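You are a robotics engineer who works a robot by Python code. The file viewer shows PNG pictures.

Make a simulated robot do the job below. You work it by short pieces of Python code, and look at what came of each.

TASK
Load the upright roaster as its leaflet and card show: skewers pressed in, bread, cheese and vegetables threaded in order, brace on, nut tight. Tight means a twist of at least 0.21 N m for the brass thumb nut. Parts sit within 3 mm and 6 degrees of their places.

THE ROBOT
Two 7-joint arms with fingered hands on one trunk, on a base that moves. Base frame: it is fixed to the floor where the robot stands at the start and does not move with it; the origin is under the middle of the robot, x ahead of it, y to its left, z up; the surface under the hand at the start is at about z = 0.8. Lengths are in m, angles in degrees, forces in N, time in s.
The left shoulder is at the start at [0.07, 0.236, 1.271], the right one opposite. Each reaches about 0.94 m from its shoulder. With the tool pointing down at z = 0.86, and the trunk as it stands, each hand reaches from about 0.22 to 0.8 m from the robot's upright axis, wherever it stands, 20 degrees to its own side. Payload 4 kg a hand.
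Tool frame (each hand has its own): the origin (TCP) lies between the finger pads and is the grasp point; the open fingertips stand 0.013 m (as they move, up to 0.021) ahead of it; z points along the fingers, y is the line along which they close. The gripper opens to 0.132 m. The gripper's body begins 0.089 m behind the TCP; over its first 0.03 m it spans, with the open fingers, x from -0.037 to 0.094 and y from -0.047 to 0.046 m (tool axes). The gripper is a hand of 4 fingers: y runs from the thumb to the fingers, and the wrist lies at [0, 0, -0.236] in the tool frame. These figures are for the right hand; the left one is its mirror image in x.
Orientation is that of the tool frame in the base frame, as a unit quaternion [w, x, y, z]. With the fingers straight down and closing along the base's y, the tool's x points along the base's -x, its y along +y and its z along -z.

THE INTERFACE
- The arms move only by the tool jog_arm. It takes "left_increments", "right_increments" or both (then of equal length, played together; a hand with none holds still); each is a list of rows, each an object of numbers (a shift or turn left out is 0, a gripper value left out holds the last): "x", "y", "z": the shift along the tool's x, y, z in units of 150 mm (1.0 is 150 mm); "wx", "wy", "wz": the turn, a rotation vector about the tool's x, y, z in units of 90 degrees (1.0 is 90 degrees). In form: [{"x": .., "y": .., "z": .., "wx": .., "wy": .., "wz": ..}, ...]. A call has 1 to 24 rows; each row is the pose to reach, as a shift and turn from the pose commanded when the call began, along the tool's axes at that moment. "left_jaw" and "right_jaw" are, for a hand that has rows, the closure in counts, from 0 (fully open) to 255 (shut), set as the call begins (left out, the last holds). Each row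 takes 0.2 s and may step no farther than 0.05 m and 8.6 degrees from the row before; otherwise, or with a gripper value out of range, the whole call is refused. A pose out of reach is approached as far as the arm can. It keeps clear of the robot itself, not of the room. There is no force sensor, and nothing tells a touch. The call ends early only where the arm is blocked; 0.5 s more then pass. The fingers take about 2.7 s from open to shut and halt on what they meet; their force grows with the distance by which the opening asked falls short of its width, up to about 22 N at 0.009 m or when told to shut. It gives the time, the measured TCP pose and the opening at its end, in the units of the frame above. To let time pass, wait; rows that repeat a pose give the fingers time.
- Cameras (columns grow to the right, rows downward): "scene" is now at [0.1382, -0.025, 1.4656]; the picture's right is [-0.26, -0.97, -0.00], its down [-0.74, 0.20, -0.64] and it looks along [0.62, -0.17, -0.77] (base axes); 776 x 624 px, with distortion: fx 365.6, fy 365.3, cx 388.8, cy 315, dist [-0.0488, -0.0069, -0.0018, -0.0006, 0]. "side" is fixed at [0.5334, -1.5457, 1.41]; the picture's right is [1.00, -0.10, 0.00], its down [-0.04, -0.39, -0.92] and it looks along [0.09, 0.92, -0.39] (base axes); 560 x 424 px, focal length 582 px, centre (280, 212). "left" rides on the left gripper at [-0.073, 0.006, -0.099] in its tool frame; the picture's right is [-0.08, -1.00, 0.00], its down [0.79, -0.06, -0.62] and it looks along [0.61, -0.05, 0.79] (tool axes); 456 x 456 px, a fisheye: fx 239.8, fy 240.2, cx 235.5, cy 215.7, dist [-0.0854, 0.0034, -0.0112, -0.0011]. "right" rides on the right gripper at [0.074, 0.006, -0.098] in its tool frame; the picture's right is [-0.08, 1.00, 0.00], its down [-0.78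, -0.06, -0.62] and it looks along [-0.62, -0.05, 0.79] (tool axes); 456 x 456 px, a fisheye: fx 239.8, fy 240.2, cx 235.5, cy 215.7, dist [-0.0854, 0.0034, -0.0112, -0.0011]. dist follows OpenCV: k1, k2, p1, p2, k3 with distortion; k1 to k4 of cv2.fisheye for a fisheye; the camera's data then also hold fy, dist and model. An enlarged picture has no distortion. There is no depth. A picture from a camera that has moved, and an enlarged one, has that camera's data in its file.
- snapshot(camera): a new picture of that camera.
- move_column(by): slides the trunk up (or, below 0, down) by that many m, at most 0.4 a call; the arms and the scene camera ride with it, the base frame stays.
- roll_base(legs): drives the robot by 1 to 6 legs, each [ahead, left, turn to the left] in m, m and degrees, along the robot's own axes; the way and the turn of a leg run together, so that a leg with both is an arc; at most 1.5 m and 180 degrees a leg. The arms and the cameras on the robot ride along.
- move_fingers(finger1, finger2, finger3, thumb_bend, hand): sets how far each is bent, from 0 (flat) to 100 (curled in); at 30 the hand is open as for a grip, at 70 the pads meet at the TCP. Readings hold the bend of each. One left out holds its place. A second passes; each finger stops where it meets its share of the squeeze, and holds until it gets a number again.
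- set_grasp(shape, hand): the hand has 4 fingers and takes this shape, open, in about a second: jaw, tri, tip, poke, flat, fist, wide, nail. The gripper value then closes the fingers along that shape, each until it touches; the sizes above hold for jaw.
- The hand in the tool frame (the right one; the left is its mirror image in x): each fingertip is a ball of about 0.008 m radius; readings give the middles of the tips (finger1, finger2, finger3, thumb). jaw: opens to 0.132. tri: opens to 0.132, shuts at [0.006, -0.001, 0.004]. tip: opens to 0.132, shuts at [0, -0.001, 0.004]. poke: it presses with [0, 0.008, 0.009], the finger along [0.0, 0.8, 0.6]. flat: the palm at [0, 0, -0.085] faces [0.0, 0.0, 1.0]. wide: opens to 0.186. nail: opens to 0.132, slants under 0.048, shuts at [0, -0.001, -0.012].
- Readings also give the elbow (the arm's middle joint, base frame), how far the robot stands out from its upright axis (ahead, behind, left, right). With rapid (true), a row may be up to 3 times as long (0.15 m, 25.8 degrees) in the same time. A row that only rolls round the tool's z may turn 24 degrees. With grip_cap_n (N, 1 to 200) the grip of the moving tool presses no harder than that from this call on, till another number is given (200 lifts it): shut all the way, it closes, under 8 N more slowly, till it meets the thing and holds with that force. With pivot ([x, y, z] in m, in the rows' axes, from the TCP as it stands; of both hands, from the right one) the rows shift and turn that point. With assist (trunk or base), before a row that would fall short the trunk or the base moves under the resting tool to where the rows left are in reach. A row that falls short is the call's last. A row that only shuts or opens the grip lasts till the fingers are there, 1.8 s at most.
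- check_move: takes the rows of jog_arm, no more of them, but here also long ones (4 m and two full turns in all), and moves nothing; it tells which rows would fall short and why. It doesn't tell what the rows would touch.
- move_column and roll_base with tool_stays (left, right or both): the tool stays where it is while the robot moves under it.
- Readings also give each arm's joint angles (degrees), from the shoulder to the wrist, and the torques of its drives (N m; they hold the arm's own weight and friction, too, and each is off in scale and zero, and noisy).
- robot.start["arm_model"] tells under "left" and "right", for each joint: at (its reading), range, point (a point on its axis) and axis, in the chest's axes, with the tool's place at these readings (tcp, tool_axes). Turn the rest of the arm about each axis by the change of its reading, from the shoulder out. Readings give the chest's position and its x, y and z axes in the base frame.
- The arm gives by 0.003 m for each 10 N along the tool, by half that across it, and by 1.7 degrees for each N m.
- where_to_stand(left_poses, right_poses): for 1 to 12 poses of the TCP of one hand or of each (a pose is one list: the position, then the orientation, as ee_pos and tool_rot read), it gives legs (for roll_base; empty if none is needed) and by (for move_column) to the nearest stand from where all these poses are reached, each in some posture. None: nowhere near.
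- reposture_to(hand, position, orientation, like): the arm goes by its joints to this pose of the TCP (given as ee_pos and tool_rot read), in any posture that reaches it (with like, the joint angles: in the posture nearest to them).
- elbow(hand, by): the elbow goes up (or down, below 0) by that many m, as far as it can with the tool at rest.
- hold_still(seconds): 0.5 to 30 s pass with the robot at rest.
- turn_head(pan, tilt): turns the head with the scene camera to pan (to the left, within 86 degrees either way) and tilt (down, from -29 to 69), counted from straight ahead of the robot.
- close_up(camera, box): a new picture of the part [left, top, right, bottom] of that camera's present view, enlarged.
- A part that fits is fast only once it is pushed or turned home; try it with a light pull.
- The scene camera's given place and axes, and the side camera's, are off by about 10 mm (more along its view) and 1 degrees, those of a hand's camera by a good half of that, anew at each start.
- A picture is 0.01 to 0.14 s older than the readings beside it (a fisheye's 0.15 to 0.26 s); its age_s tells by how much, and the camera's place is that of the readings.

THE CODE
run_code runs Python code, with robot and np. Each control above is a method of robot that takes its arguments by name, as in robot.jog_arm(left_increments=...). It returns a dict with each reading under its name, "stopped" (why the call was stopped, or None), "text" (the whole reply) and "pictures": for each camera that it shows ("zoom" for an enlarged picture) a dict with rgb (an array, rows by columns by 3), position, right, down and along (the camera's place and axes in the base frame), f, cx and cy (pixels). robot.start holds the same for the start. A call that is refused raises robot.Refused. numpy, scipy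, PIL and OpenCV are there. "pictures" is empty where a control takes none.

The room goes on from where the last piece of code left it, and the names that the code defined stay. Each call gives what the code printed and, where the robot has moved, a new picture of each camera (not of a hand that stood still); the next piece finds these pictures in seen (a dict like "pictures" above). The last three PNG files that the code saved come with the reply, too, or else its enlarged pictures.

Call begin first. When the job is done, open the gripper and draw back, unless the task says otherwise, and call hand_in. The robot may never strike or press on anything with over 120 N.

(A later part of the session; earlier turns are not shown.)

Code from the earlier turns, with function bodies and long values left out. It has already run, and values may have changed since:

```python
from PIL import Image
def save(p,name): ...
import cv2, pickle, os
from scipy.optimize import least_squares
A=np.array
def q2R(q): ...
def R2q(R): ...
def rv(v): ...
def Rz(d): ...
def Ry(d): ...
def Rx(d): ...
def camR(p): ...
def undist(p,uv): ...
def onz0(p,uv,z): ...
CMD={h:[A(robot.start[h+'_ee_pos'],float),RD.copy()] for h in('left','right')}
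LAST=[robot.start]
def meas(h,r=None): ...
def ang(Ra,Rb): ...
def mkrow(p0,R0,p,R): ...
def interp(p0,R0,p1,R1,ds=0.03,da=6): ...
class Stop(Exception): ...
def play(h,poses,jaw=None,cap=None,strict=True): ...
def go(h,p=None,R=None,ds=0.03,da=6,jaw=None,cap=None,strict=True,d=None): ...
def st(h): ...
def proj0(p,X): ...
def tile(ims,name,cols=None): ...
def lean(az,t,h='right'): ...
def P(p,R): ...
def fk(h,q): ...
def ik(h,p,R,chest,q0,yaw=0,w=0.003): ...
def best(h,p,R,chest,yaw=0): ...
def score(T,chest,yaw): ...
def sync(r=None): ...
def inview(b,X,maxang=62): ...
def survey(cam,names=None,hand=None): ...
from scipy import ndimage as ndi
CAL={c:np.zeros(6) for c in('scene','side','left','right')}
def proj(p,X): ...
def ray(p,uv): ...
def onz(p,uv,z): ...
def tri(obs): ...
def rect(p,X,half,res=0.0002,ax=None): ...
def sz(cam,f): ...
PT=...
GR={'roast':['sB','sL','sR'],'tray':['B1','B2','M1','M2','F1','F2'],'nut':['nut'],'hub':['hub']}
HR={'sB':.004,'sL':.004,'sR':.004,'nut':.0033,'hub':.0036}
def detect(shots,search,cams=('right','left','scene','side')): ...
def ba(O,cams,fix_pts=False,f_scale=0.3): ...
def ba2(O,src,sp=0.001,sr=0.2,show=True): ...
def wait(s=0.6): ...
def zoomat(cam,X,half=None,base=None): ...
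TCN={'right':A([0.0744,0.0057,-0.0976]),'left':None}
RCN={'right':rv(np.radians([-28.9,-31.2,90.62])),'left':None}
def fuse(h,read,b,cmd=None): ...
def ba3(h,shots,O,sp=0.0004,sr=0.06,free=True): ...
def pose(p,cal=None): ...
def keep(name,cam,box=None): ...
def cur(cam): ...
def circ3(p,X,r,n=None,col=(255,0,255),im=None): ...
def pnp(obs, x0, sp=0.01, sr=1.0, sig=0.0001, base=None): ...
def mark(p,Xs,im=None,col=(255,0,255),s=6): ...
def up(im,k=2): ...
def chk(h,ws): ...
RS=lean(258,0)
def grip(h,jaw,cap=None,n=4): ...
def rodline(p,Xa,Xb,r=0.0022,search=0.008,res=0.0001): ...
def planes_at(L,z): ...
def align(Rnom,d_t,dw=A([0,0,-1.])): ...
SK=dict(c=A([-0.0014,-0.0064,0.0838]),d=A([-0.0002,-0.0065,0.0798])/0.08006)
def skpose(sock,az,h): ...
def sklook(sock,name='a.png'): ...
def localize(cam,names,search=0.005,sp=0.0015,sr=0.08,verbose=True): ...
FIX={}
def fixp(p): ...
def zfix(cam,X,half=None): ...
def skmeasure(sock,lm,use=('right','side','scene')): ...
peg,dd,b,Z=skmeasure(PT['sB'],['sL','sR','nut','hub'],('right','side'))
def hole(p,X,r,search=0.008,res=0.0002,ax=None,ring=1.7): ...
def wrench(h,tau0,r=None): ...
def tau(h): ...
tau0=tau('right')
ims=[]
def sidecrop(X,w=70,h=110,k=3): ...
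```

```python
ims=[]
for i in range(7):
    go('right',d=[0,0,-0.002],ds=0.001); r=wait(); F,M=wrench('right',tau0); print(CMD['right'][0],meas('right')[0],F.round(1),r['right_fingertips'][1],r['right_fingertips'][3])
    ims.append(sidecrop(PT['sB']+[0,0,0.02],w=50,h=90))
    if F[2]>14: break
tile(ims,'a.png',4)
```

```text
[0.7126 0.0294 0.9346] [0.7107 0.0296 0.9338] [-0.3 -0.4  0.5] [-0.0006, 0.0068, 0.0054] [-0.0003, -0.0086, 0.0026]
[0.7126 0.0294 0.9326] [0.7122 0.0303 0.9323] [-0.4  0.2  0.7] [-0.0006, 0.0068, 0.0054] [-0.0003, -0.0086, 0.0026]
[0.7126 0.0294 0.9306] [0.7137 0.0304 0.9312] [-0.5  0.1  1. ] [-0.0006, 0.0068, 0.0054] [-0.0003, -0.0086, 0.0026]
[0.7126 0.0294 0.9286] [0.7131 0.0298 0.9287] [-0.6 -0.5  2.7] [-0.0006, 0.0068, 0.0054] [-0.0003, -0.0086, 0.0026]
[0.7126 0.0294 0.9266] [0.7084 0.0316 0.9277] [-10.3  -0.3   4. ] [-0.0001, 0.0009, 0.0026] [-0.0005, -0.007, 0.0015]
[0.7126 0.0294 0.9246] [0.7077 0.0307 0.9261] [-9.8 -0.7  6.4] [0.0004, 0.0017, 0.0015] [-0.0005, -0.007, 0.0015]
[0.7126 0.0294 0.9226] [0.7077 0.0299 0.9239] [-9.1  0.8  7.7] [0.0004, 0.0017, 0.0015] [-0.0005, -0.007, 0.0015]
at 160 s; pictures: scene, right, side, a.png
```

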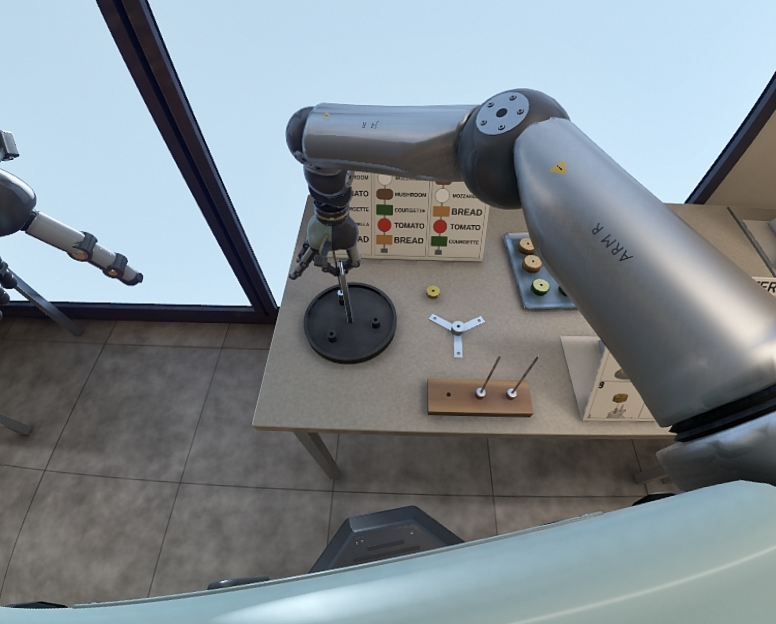

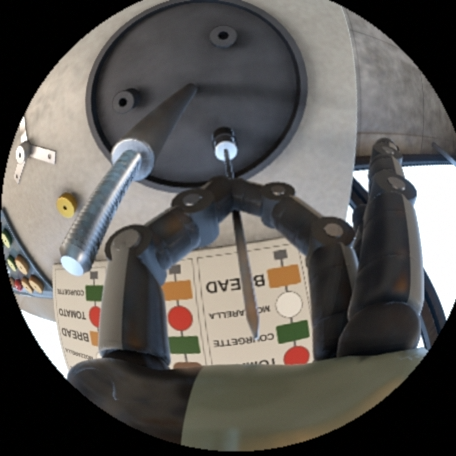

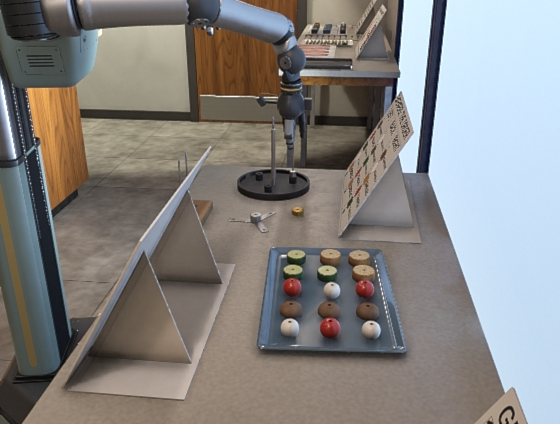

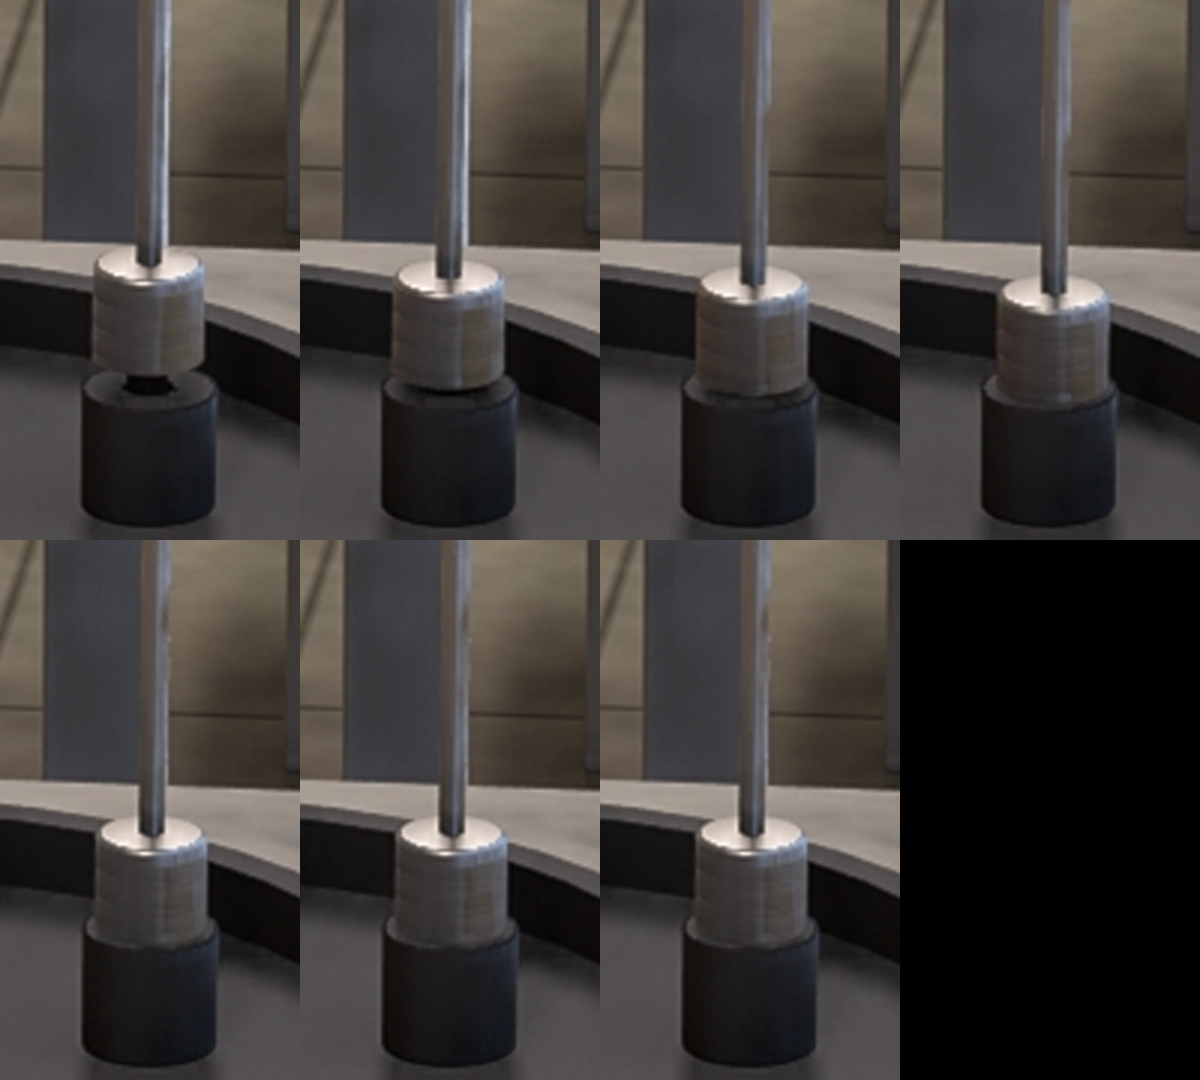

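```python
grip('right',215,n=5); F,M=wrench('right',tau0); print(F.round(1)); st('right')
go('right',d=[0,0,0.006],ds=0.003); wait()
LM=['sL','sR','nut','hub']
b=localize('right',LM); bs=localize('scene',LM); cur('side')
s0=PT['sB']; Z={'right':zfix('right',s0+[0,0,0.05],45),'side':zoomat('side',s0+[0,0,0.05])}
L=[rodline(Z[c],s0+[0,0,0.08],s0+[0,0,0.025],search=0.004) for c in Z]
for zz in(0.91,0.855): X,e=planes_at(L,zz); print(((X-s0)*1000).round(2))
tile([cv2.resize(l['vis'],None,fx=456/l['vis'].shape[0],fy=456/l['vis'].shape[0]) for l in L],'a.png')
Image.fromarray(sidecrop(s0+[0,0,0.01],50,60,6)).save('b.png')
```

```text
gap 0.0212 tips [[0.0224, 0.1011, -0.0114], [-0.0001, 0.0186, 0.0044], [-0.0227, 0.1023, -0.0119], [0.0002, -0.0201, 0.0047]] [2.0, 64.0, 2.0, 64.0]
[ 0.  -0.1  1.1]
right t 161.9 meas [0.7128 0.0285 0.9214] err mm [ 0.2 -0.9 -1.2] deg [-0.04  0.13 -0.06] gap 0.0212 q [94.3, -5.3, -120.6, 47.6, -64.1, 25.2, 73.1] elb [0.4707, -0.1581, 1.3095] tau [23.7, 1.11, 3.09, -1.47, -0.18, 0.06, 0.33]
right fix mm [-0.47 -1.41 -0.05] [-0.    0.    0.14] {'sL': 0.04, 'sR': 0.01, 'hub': 0.03}
scene fix mm [ 0.66 -0.44 -0.45] [ 0.02  0.01 -0.01] {'sL': 0.02, 'sR': 0.03, 'nut': 0.05, 'hub': 0.04}
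[-0.51 -0.09 79.45]
[-0.32 -0.14 24.45]
at 163 s; pictures: scene, right, side, a.png, b.png
```

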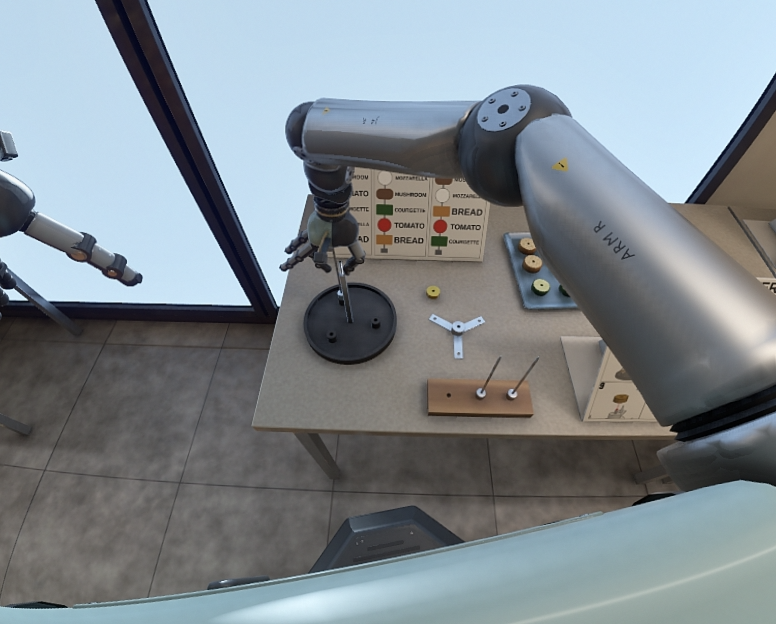

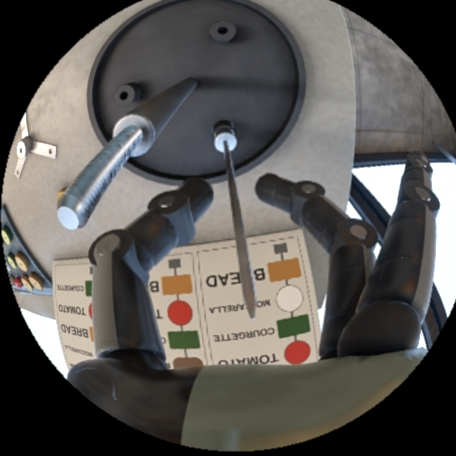

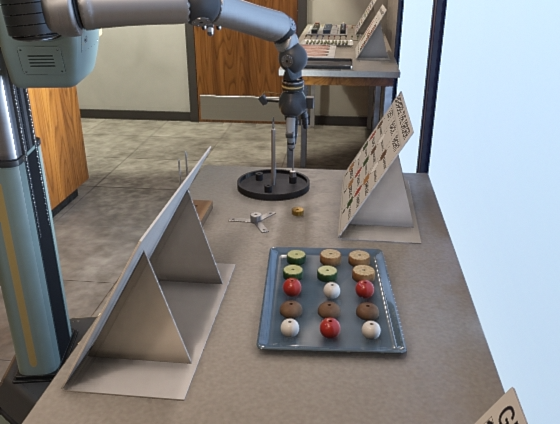

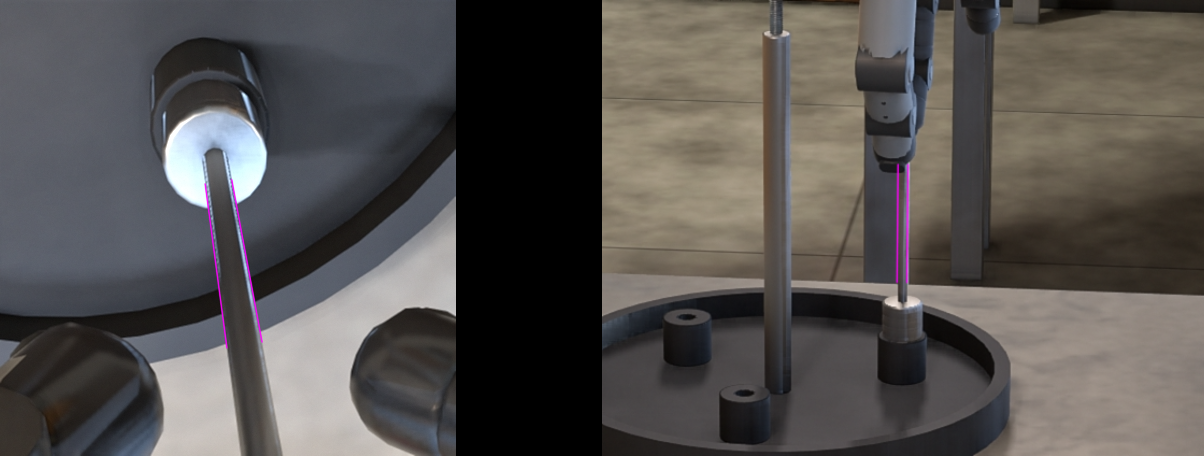

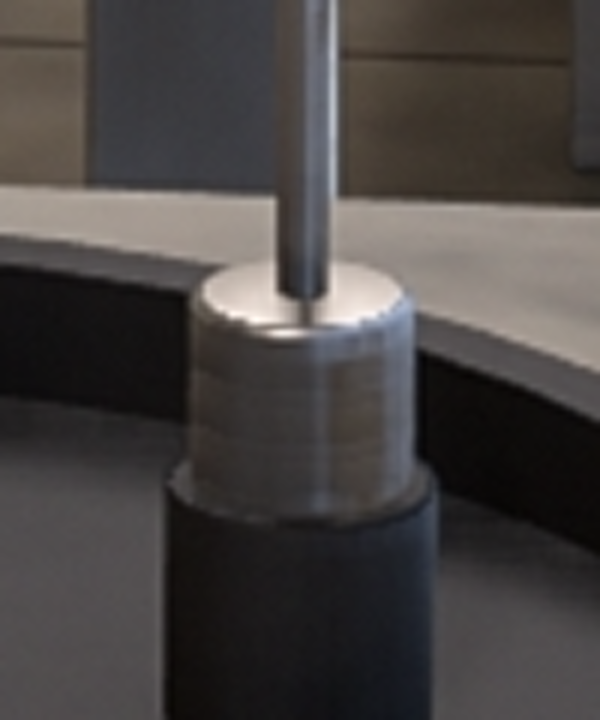

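```python
def rod_in_tool(b,s0):
    pin=b['tp']+b['tR']@[0,-0.0005,0.004]; off=A([s0[0]-pin[0],s0[1]-pin[1],0]); print('rod - pinch, tool mm',(b['tR'].T@off*1000).round(2)); return off
off=rod_in_tool(b,s0)
go('right',d=off+[0,0,0.003],ds=0.003); wait(); b=localize('right',LM); off=rod_in_tool(b,s0)
tau0=tau('right'); r=grip('right',255,n=6); print('F after grip',wrench('right',tau0)[0].round(1)); ims=[sidecrop(s0+[0,0,0.02],50,90)]
for i in range(3):
    go('right',d=[0,0,0.001],ds=0.001); r=wait(); F,M=wrench('right',tau0); print(CMD['right'][0],meas('right')[0],F.round(1),r['right_fingertips'][1],r['right_fingertips'][3])
    ims.append(sidecrop(s0+[0,0,0.02],50,90))
    if F[2]<-3.5: break
tile(ims,'a.png')
```

```text
rod - pinch, tool mm [-1.32 -0.01 -0.01]
right fix mm [-0.81 -1.54  0.68] [-0.02  0.01  0.09] {'sL': 0.04, 'sR': 0.02, 'hub': 0.02}
rod - pinch, tool mm [-0.11 -0.09 -0.01]
gap 0.0001 tips [[0.023, 0.0788, 0.0024], [-0.0001, 0.0064, 0.0037], [-0.0233, 0.0785, 0.003], [0.0002, -0.0078, 0.0026]] [26.0, 71.0, 26.0, 71.0]
F after grip [-3.2 -2.  -0.7]
[0.7139 0.0291 0.9326] [0.7124 0.0293 0.9308] [-4.5 -1.8 -2.5] [-0.0001, 0.0064, 0.0037] [0.0002, -0.0078, 0.0026]
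[0.7139 0.0291 0.9336] [0.7124 0.0293 0.9308] [-3.9 -2.  -2.5] [-0.0001, 0.0064, 0.0037] [0.0002, -0.0078, 0.0026]
[0.7139 0.0291 0.9346] [0.7126 0.0293 0.9312] [-4.1 -1.5 -4. ] [-0.0001, 0.0064, 0.0037] [0.0002, -0.0078, 0.0026]
at 171 s; pictures: scene, right, side, a.png
```

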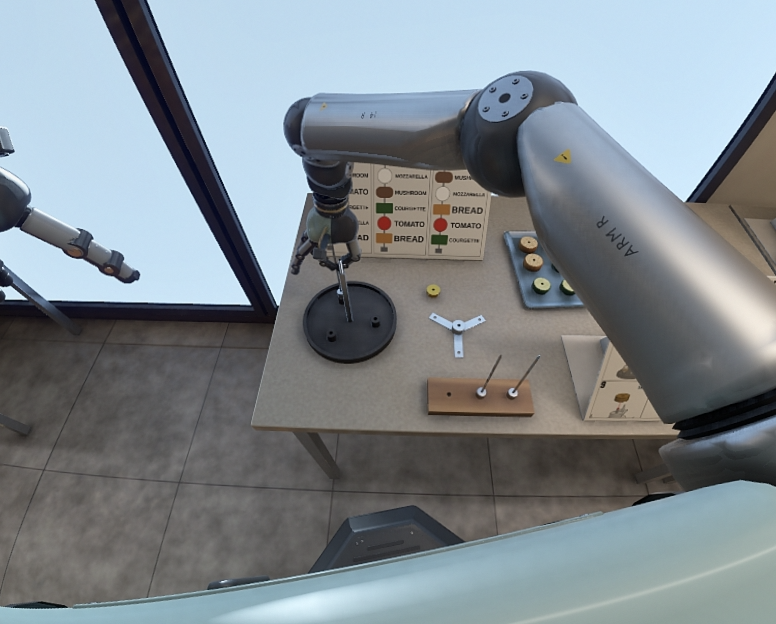

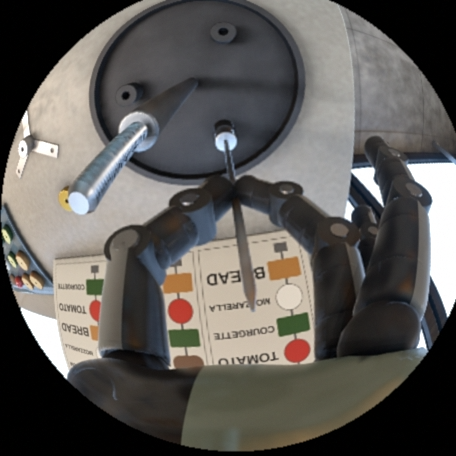

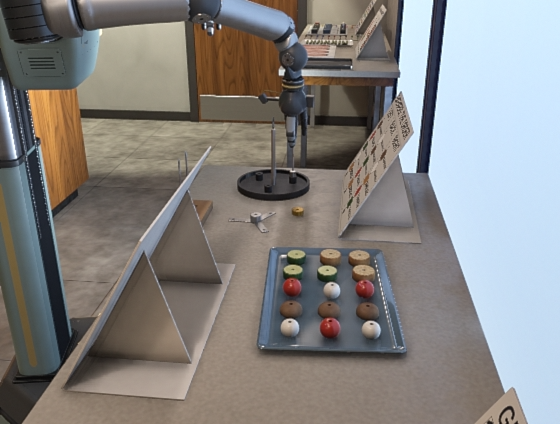

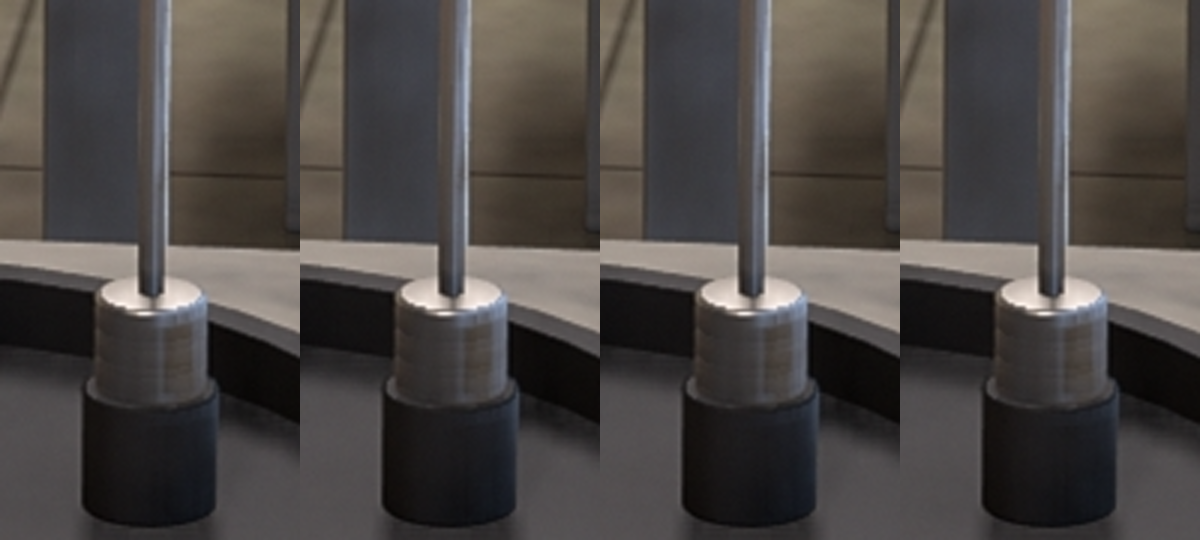

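```python
go('right',d=[0,0,-0.003],ds=0.0015); grip('right',205,n=4)
go('right',[CMD['right'][0][0],CMD['right'][0][1],1.05],ds=0.012)
def ringfit(p,X,r,search=0.004,res=0.0001,ax=None,band=0.12,sect=None):
    im,back=rect(p,X,search+r*(1+band)+0.001,res,ax); f=im.astype('float32')
    gx=ndi.gaussian_filter(f,(1.5,1.5,0),order=(0,1,0)); gy=ndi.gaussian_filter(f,(1.5,1.5,0),order=(1,0,0))
    an=np.linspace(0,2*np.pi,72,endpoint=False)
    if sect is not None: an=an[sect(an)]
    n=im.shape[0]//2; m=int(search/res); R_=r/res; S=np.zeros((2*m+1,2*m+1))
    for a in an:
        G=np.sqrt(np.linalg.norm(gx*np.cos(a)+gy*np.sin(a),axis=2)); c=int(round(n+R_*np.cos(a))); r_=int(round(n+R_*np.sin(a))); S+=G[r_-m:r_+m+1,c-m:c+m+1]
    i,j=np.unravel_index(ndi.gaussian_filter(S,2).argmax(),S.shape); c=A([n+j-m,n+i-m],float); Rf=R_
    for it in range(2):
        t=np.linspace(Rf-R_*band/(1+it),Rf+R_*band/(1+it),41); co=[c[1]+np.sin(an)[:,None]*t,c[0]+np.cos(an)[:,None]*t]
        G=np.sqrt(sum((ndi.map_coordinates(gx[...,k],co,order=1)*np.cos(an)[:,None]+ndi.map_coordinates(gy[...,k],co,order=1)*np.sin(an)[:,None])**2 for k in range(3)))
        pts=c+np.c_[np.cos(an),np.sin(an)]*t[G.argmax(1)][:,None]
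        s=least_squares(lambda x:np.hypot(*(pts-x[:2]).T)-x[2],[c[0],c[1],Rf],loss='cauchy',f_scale=0.00015/res); c=s.x[:2]; Rf=s.x[2]
    vis=im.copy(); cv2.circle(vis,(int(c[0]*16),int(c[1]*16)),int(Rf*16),(255,0,255),1,cv2.LINE_AA,4); Xw=back(*c)
    return dict(X=Xw,uv=proj(p,Xw)[0],r=Rf*res,rms=np.median(np.abs(s.fun))*res*1000,vis=vis)
PINX=0.0006
def skapproach(k):
    t=PT['tip%d'%k]; col=A([t[0],t[1],0.8399])
    go('right',[0.56,-0.12,1.06],lean(210,0)); go('right',[t[0],t[1],1.05],RS); go('right',[t[0],t[1],1.005],RS,ds=0.015); wait()
    b=cur('right'); z=zoomat('right',col,38); h=ringfit(z,col,0.0088); print('collar',h['X'],h['r'],h['rms'])
    go('right',[h['X'][0],h['X'][1],0.925],RS,ds=0.012)
    for it in range(3):
        wait(); b=cur('right'); z=zoomat('right',col,38); h=ringfit(z,col,0.0088)
        c_t=b['tR'].T@(h['X']-b['tp']); up_t=b['tR'].T@[0,0,1.]; at=c_t+up_t*(0.004-c_t[2])/up_t[2]; e=at-[PINX,-0.0005,0.004]
        print('rod at pinch level',(at*1000).round(2),h['r'],h['rms'])
        if np.abs(e).max()<0.0003: break
        go('right',d=b['tR']@e)
    return h
h=skapproach(1); st('right'); Image.fromarray(up(h['vis'])).save('a.png')
```

```text
gap 0.0273 tips [[0.0232, 0.1019, -0.0119], [-0.0002, 0.0205, 0.005], [-0.0229, 0.1036, -0.0125], [0.0004, -0.0233, 0.0034]] [1.0, 62.0, 1.0, 62.0]
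collar [ 0.4309 -0.2096  0.8399] 0.008719495776831758 0.12073040375802221
rod at pinch level [-0.71 -0.44  4.  ] 0.008699111931846524 0.10733792878895017
rod at pinch level [ 1.04 -0.8   4.  ] 0.008696951598681004 0.10063495550684963
rod at pinch level [ 1.11 -0.74  4.  ] 0.008685440076606954 0.10372196450539449
right t 188.0 meas [ 0.4304 -0.2086  0.9252] err mm [-1.   0.8  0.2] deg [ 0.09  0.07 -0.18] gap 0.0273 q [107.7, 48.8, -124.8, 133.2, -66.4, -5.7, 1.8] elb [0.3688, -0.4616, 1.3506] tau [14.61, -1.83, 3.7, 1.16, -0.5, 0.16, 0.26]
at 188 s; pictures: scene, right, side, a.png
```

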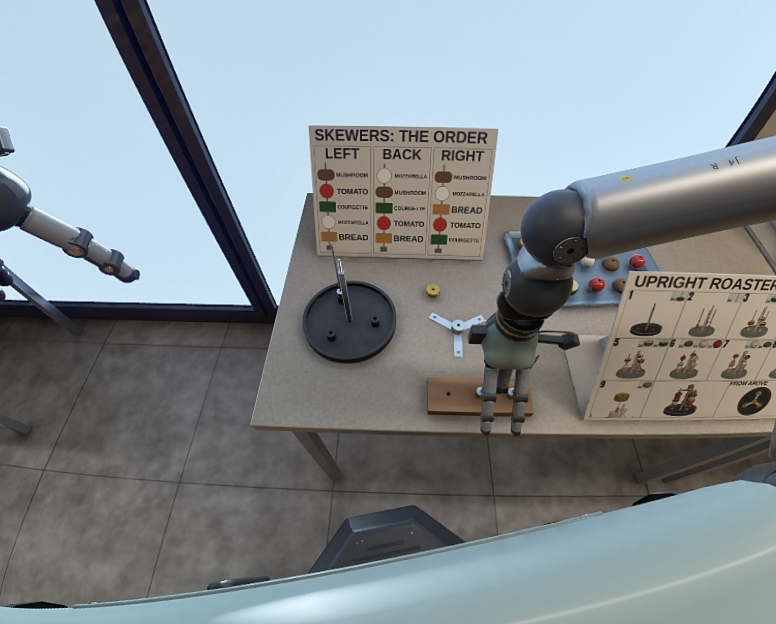

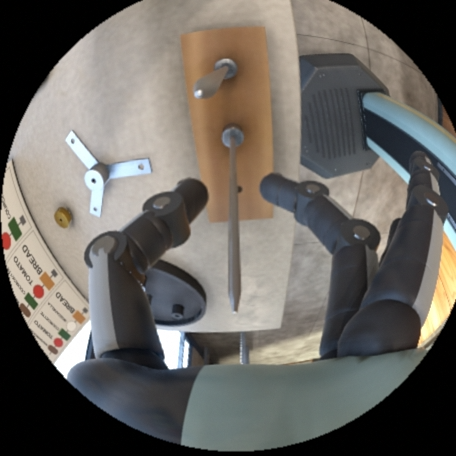

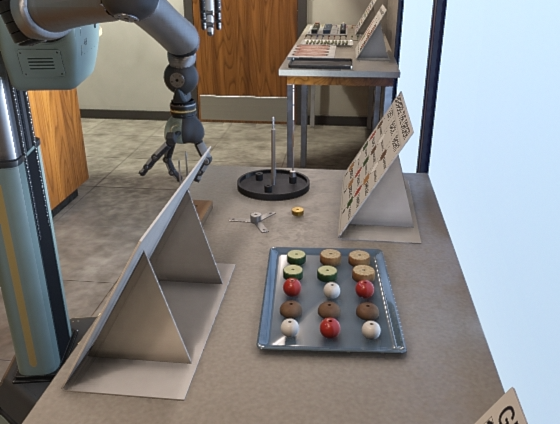

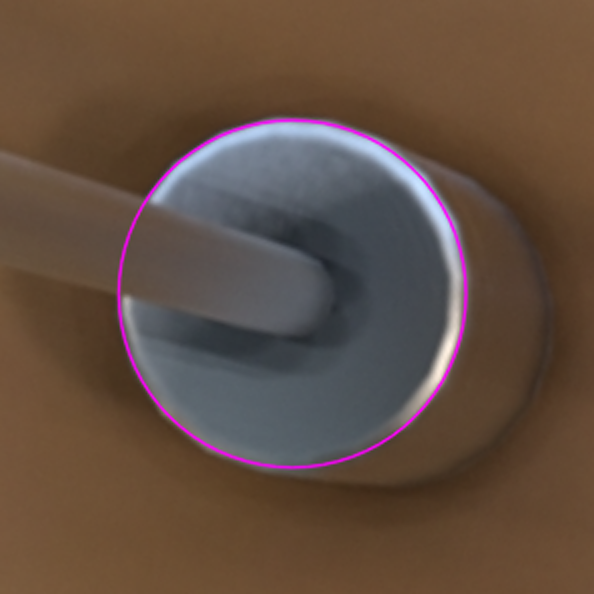

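```python
def sklift():
    wait(); b=cur('right'); tau0=tau('right'); zg=b['tp'][2]
    grip('right',255,n=6); print('F',wrench('right',tau0)[0].round(1))
    go('right',d=[0,0,0.024],ds=0.004); go('right',[CMD['right'][0][0],CMD['right'][0][1],1.04],ds=0.015)
    go('right',[0.56,-0.16,1.04],lean(200,0),ds=0.02,da=5); wait()
    return zg-0.8399
def skhang(Lc):
    b=localize('right',['sR','sL','nut','hub']); localize('scene',['sR','sL','nut','hub']); cur('side')
    g=b['tp']+b['tR']@[0,-0.005,Lc]; z=zfix('right',g,40); ax=(b['tR'][:,0],-b['tR'][:,1])
    h=ringfit(z,b['tp']+b['tR']@[0,-0.005,Lc+0.0002],0.0087,search=0.009,ax=ax); c=b['tR'].T@(h['X']-b['tp'])
    pin=b['tp']+b['tR']@[0,0,0.004]; d=(h['X']-pin)/np.linalg.norm(h['X']-pin); pc=h['X']
    Z={'right':zfix('right',pc-d*0.025,40),'scene':zfix('scene',pc-d*0.02),'side':zoomat('side',pc-d*0.01)}
    L=[rodline(Z[k],pc-d*0.06,pc-d*0.012,search=0.004) for k in Z]
    Xa,ea=planes_at(L,pc[2]+0.06); Xb,eb=planes_at(L,pc[2]+0.012); dd=(Xb-Xa)/np.linalg.norm(Xb-Xa)
    SK['c']=b['tR'].T@(Xb+dd*0.012-b['tp']); SK['d']=b['tR'].T@dd
    print('ring',c,h['r'],'line',SK['c'],SK['d'],ea,eb,'at pinch',(SK['c']-SK['d']*(SK['c'][2]-0.004))*1000)
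    tile([cv2.resize(v,None,fx=400/v.shape[0],fy=400/v.shape[0]) for v in [l['vis'] for l in L]+[h['vis']]],'a.png',2)
Lc=sklift(); skhang(Lc)
```

```text
gap 0.0006 tips [[0.0235, 0.08, 0.0033], [0.0007, 0.0062, 0.0047], [-0.0224, 0.0796, 0.0026], [-0.0006, -0.011, 0.0029]] [24.0, 71.0, 24.0, 69.0]
F [0.3 0.3 0.4]
right fix mm [-0.1   0.11 -0.5 ] [-0.05 -0.    0.09] {'sR': 0.06, 'sL': 0.07, 'hub': 0.01}
scene fix mm [ 0.41 -0.14 -0.45] [-0.01 -0.   -0.  ] {'sR': 0.05, 'sL': 0.04, 'hub': 0.01}
ring [-0.0001 -0.0088  0.085 ] 0.008265797770232522 line [ 0.0009 -0.0088  0.0849] [-0.0032 -0.0871  0.9962] [ 0.18 -0.18 -0.13] [ 0.26 -0.25 -0.19] at pinch [ 1.1533 -1.738   4.3079]
at 199 s; pictures: scene, right, side, a.png
```

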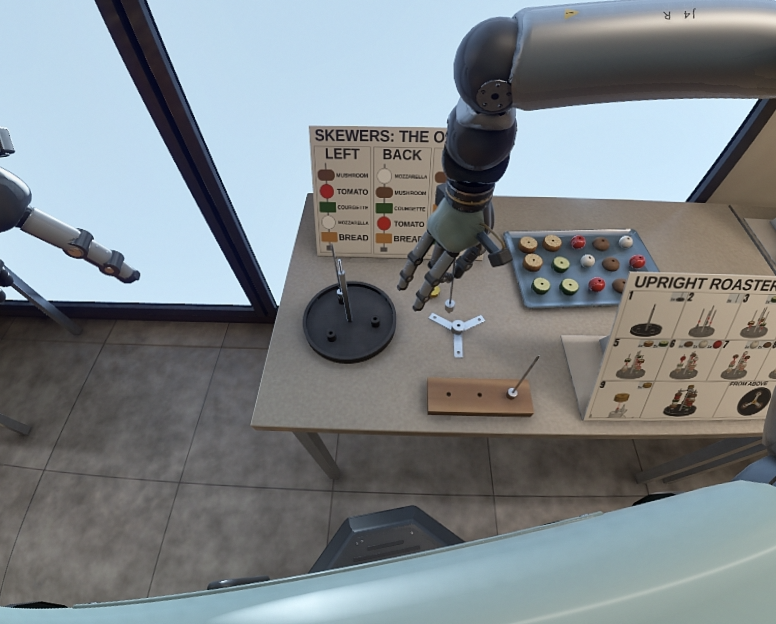

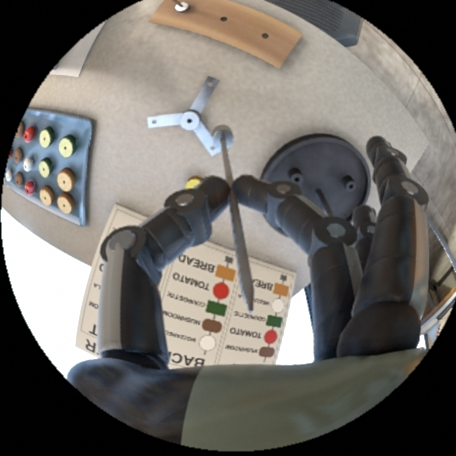

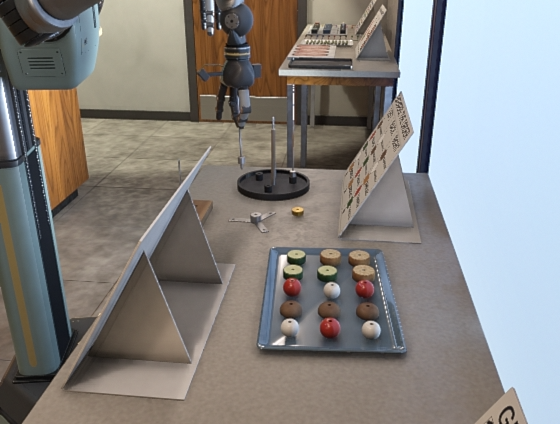

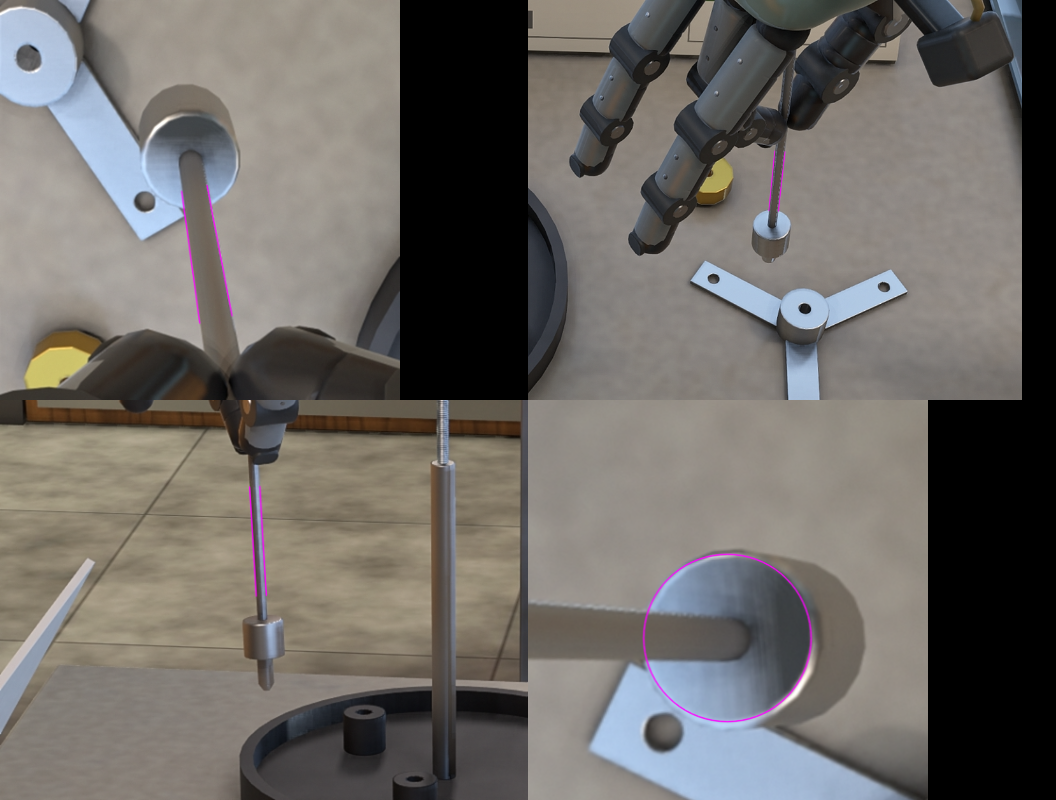

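```python
p,R=skpose(PT['sL'],160,0.006); print(p,chk('right',[([0.57,0.03,1.05],R),([p[0],p[1],1.05],R),(p-[0,0,0.03],R)]))
go('right',[0.57,0.03,1.05],R,ds=0.02,da=4); go('right',[p[0],p[1],1.05],ds=0.02); go('right',p+[0,0,0.02],ds=0.012); go('right',p,ds=0.005); wait()
peg,dd,b,Z=skmeasure(PT['sL'],['sL','sR','nut','hub'])
Image.fromarray(sidecrop(PT['sL']+[0,0,0.02])).save('b.png')
```

```text
[0.6201 0.0608 0.954 ] every row is in reach
right fix mm [ 0.37 -1.18 -0.83] [ 0.01 -0.01 -0.  ] {'sR': 0.02, 'hub': 0.01}
scene fix mm [ 0.41 -0.13 -0.11] [ 0.    0.   -0.01] {'sL': 0.07, 'sR': 0.1, 'nut': 0.03, 'hub': 0.05}
res [ 0.11  0.05 -0.11] [ 0.14  0.06 -0.14] tilt deg [-0.45 -0.44] peg-socket mm [-0.58 -1.93  5.29] hand-cmd [ 0.6  -1.03 -0.72]
at 207 s; pictures: scene, right, side, a.png, b.png
```

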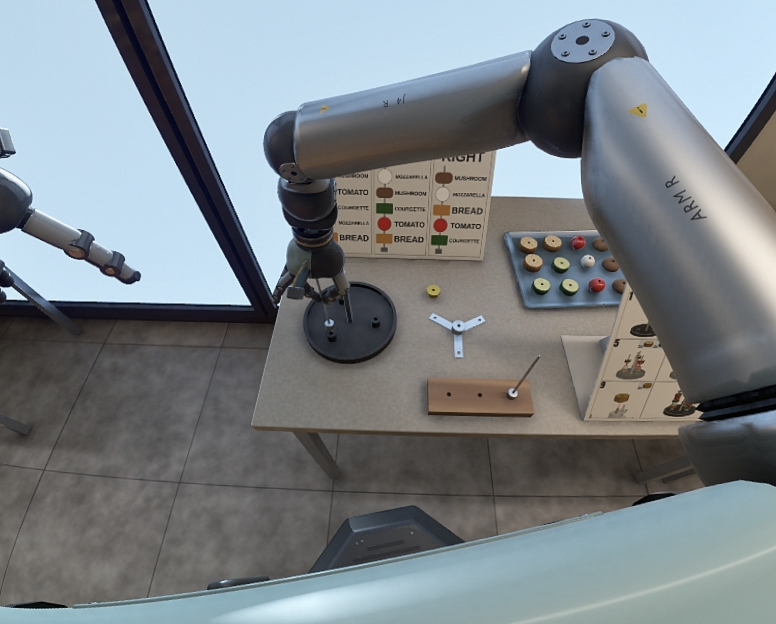

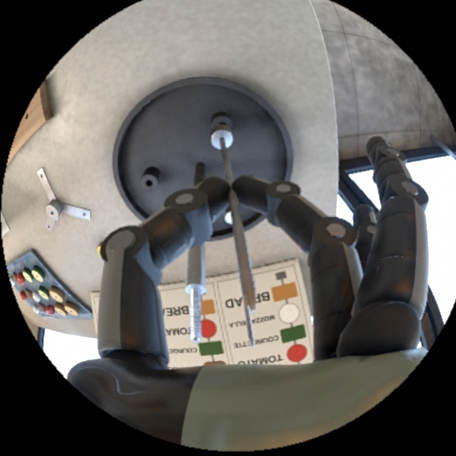

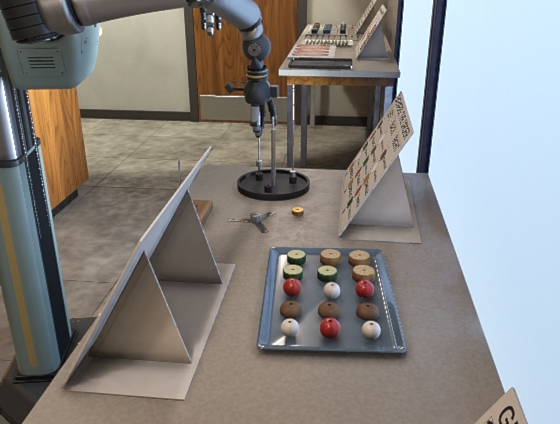

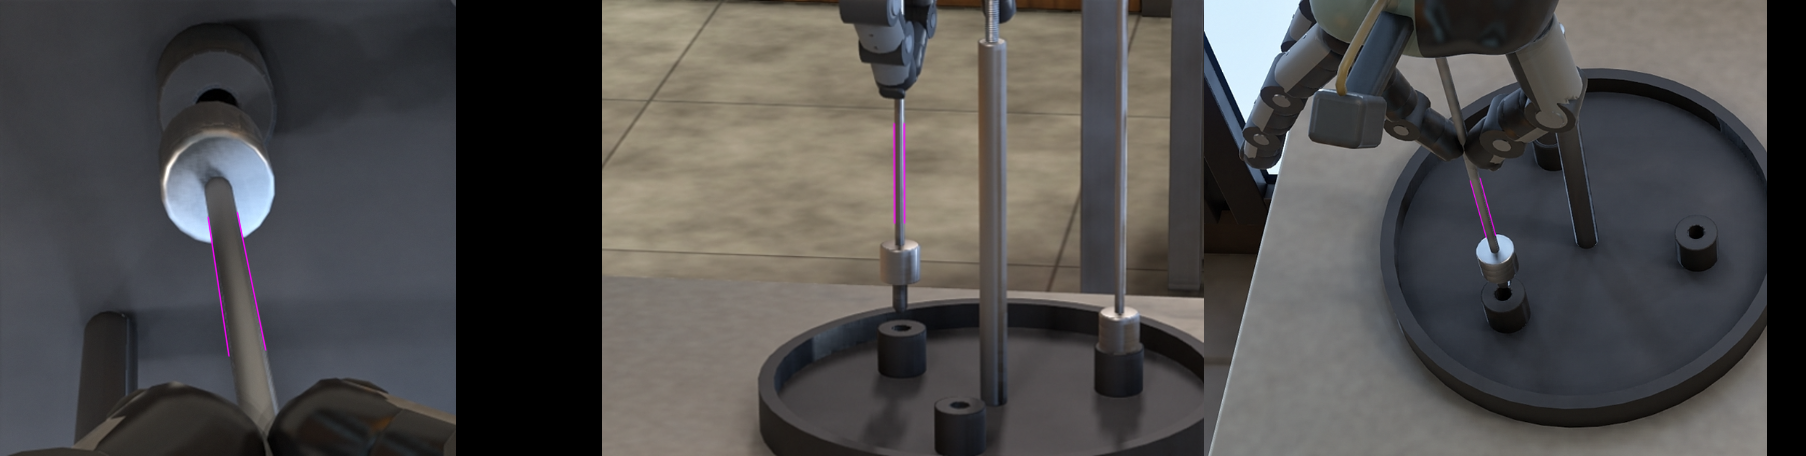

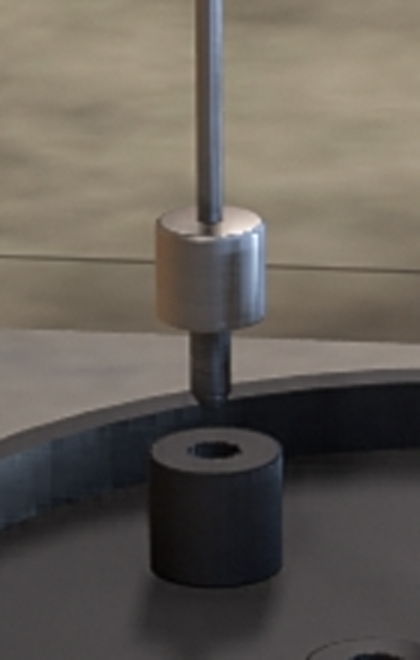

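```python
def skinsert(sock,peg,use=('right','side','scene')):
    e=sock-peg; go('right',d=[e[0],e[1],e[2]+0.0025],ds=0.003); wait()
    peg,dd,b,Z=skmeasure(sock,['sL','sR','nut','hub'],use); e=sock-peg
    if np.hypot(*e[:2])>0.0015: print('too far off'); return
    z0=CMD['right'][0][2]+e[2]
    go('right',d=[e[0]*0.8,e[1]*0.8,-0.001]); wait(); tau0=tau('right'); ims=[]
    for dz in [0.003,0.007,0.011,0.014,0.016,0.0175,0.019,0.020,0.021]:
        p=CMD['right'][0].copy(); p[2]=z0-dz; go('right',p,ds=0.0015); r=wait(); F,M=wrench('right',tau0); print(dz,F.round(1),r['right_fingertips'][1],r['right_fingertips'][3])
        ims.append(sidecrop(sock+[0,0,0.02],w=50,h=70))
        if F[2]>4.5 or np.hypot(*F[:2])>5: break
    tile(ims,'b.png',5); return tau0,z0
tau0,z0=skinsert(PT['sL'],peg)
```

```text
right fix mm [ 0.48 -1.32 -0.52] [ 0.01 -0.01 -0.01] {'sR': 0.02, 'hub': 0.01}
scene fix mm [ 0.3  -0.05 -0.27] [-0.02  0.    0.02] {'sL': 0.1, 'sR': 0.16, 'nut': 0.02, 'hub': 0.04}
res [ 0.  0. -0.] [ 0.03  0.01 -0.03] tilt deg [-0.26 -0.5 ] peg-socket mm [-0.12 -0.65  2.93] hand-cmd [ 0.46 -1.55 -0.29]
0.003 [ 1.   0.5 -0.2] [0.0007, 0.0062, 0.0047] [-0.0006, -0.011, 0.0029]
0.007 [ 0.6  0.8 -1.1] [0.0007, 0.0062, 0.0047] [-0.0006, -0.011, 0.0029]
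0.011 [ 0.7  0.1 -0.1] [0.0007, 0.0062, 0.0047] [-0.0006, -0.011, 0.0029]
0.014 [ 1.3  1.2 -0.7] [0.0007, 0.0062, 0.0047] [-0.0006, -0.011, 0.0029]
0.016 [ 0.1 -0.1  0.3] [0.0007, 0.0062, 0.0047] [-0.0006, -0.011, 0.0029]
0.0175 [ 0.6  0.1 -0.3] [0.0007, 0.0062, 0.0047] [-0.0006, -0.011, 0.0029]
0.019 [ 0.4 -0.2  0.3] [0.0007, 0.0062, 0.0047] [-0.0006, -0.011, 0.0029]
0.02 [ 0.4 -0.7  2.4] [0.0007, 0.0062, 0.0047] [-0.0006, -0.011, 0.0029]
0.021 [ 2.  -1.1  3.5] [0.0006, 0.0053, 0.0037] [0.0003, -0.01, 0.0033]
at 221 s; pictures: scene, right, side, a.png, b.png
```

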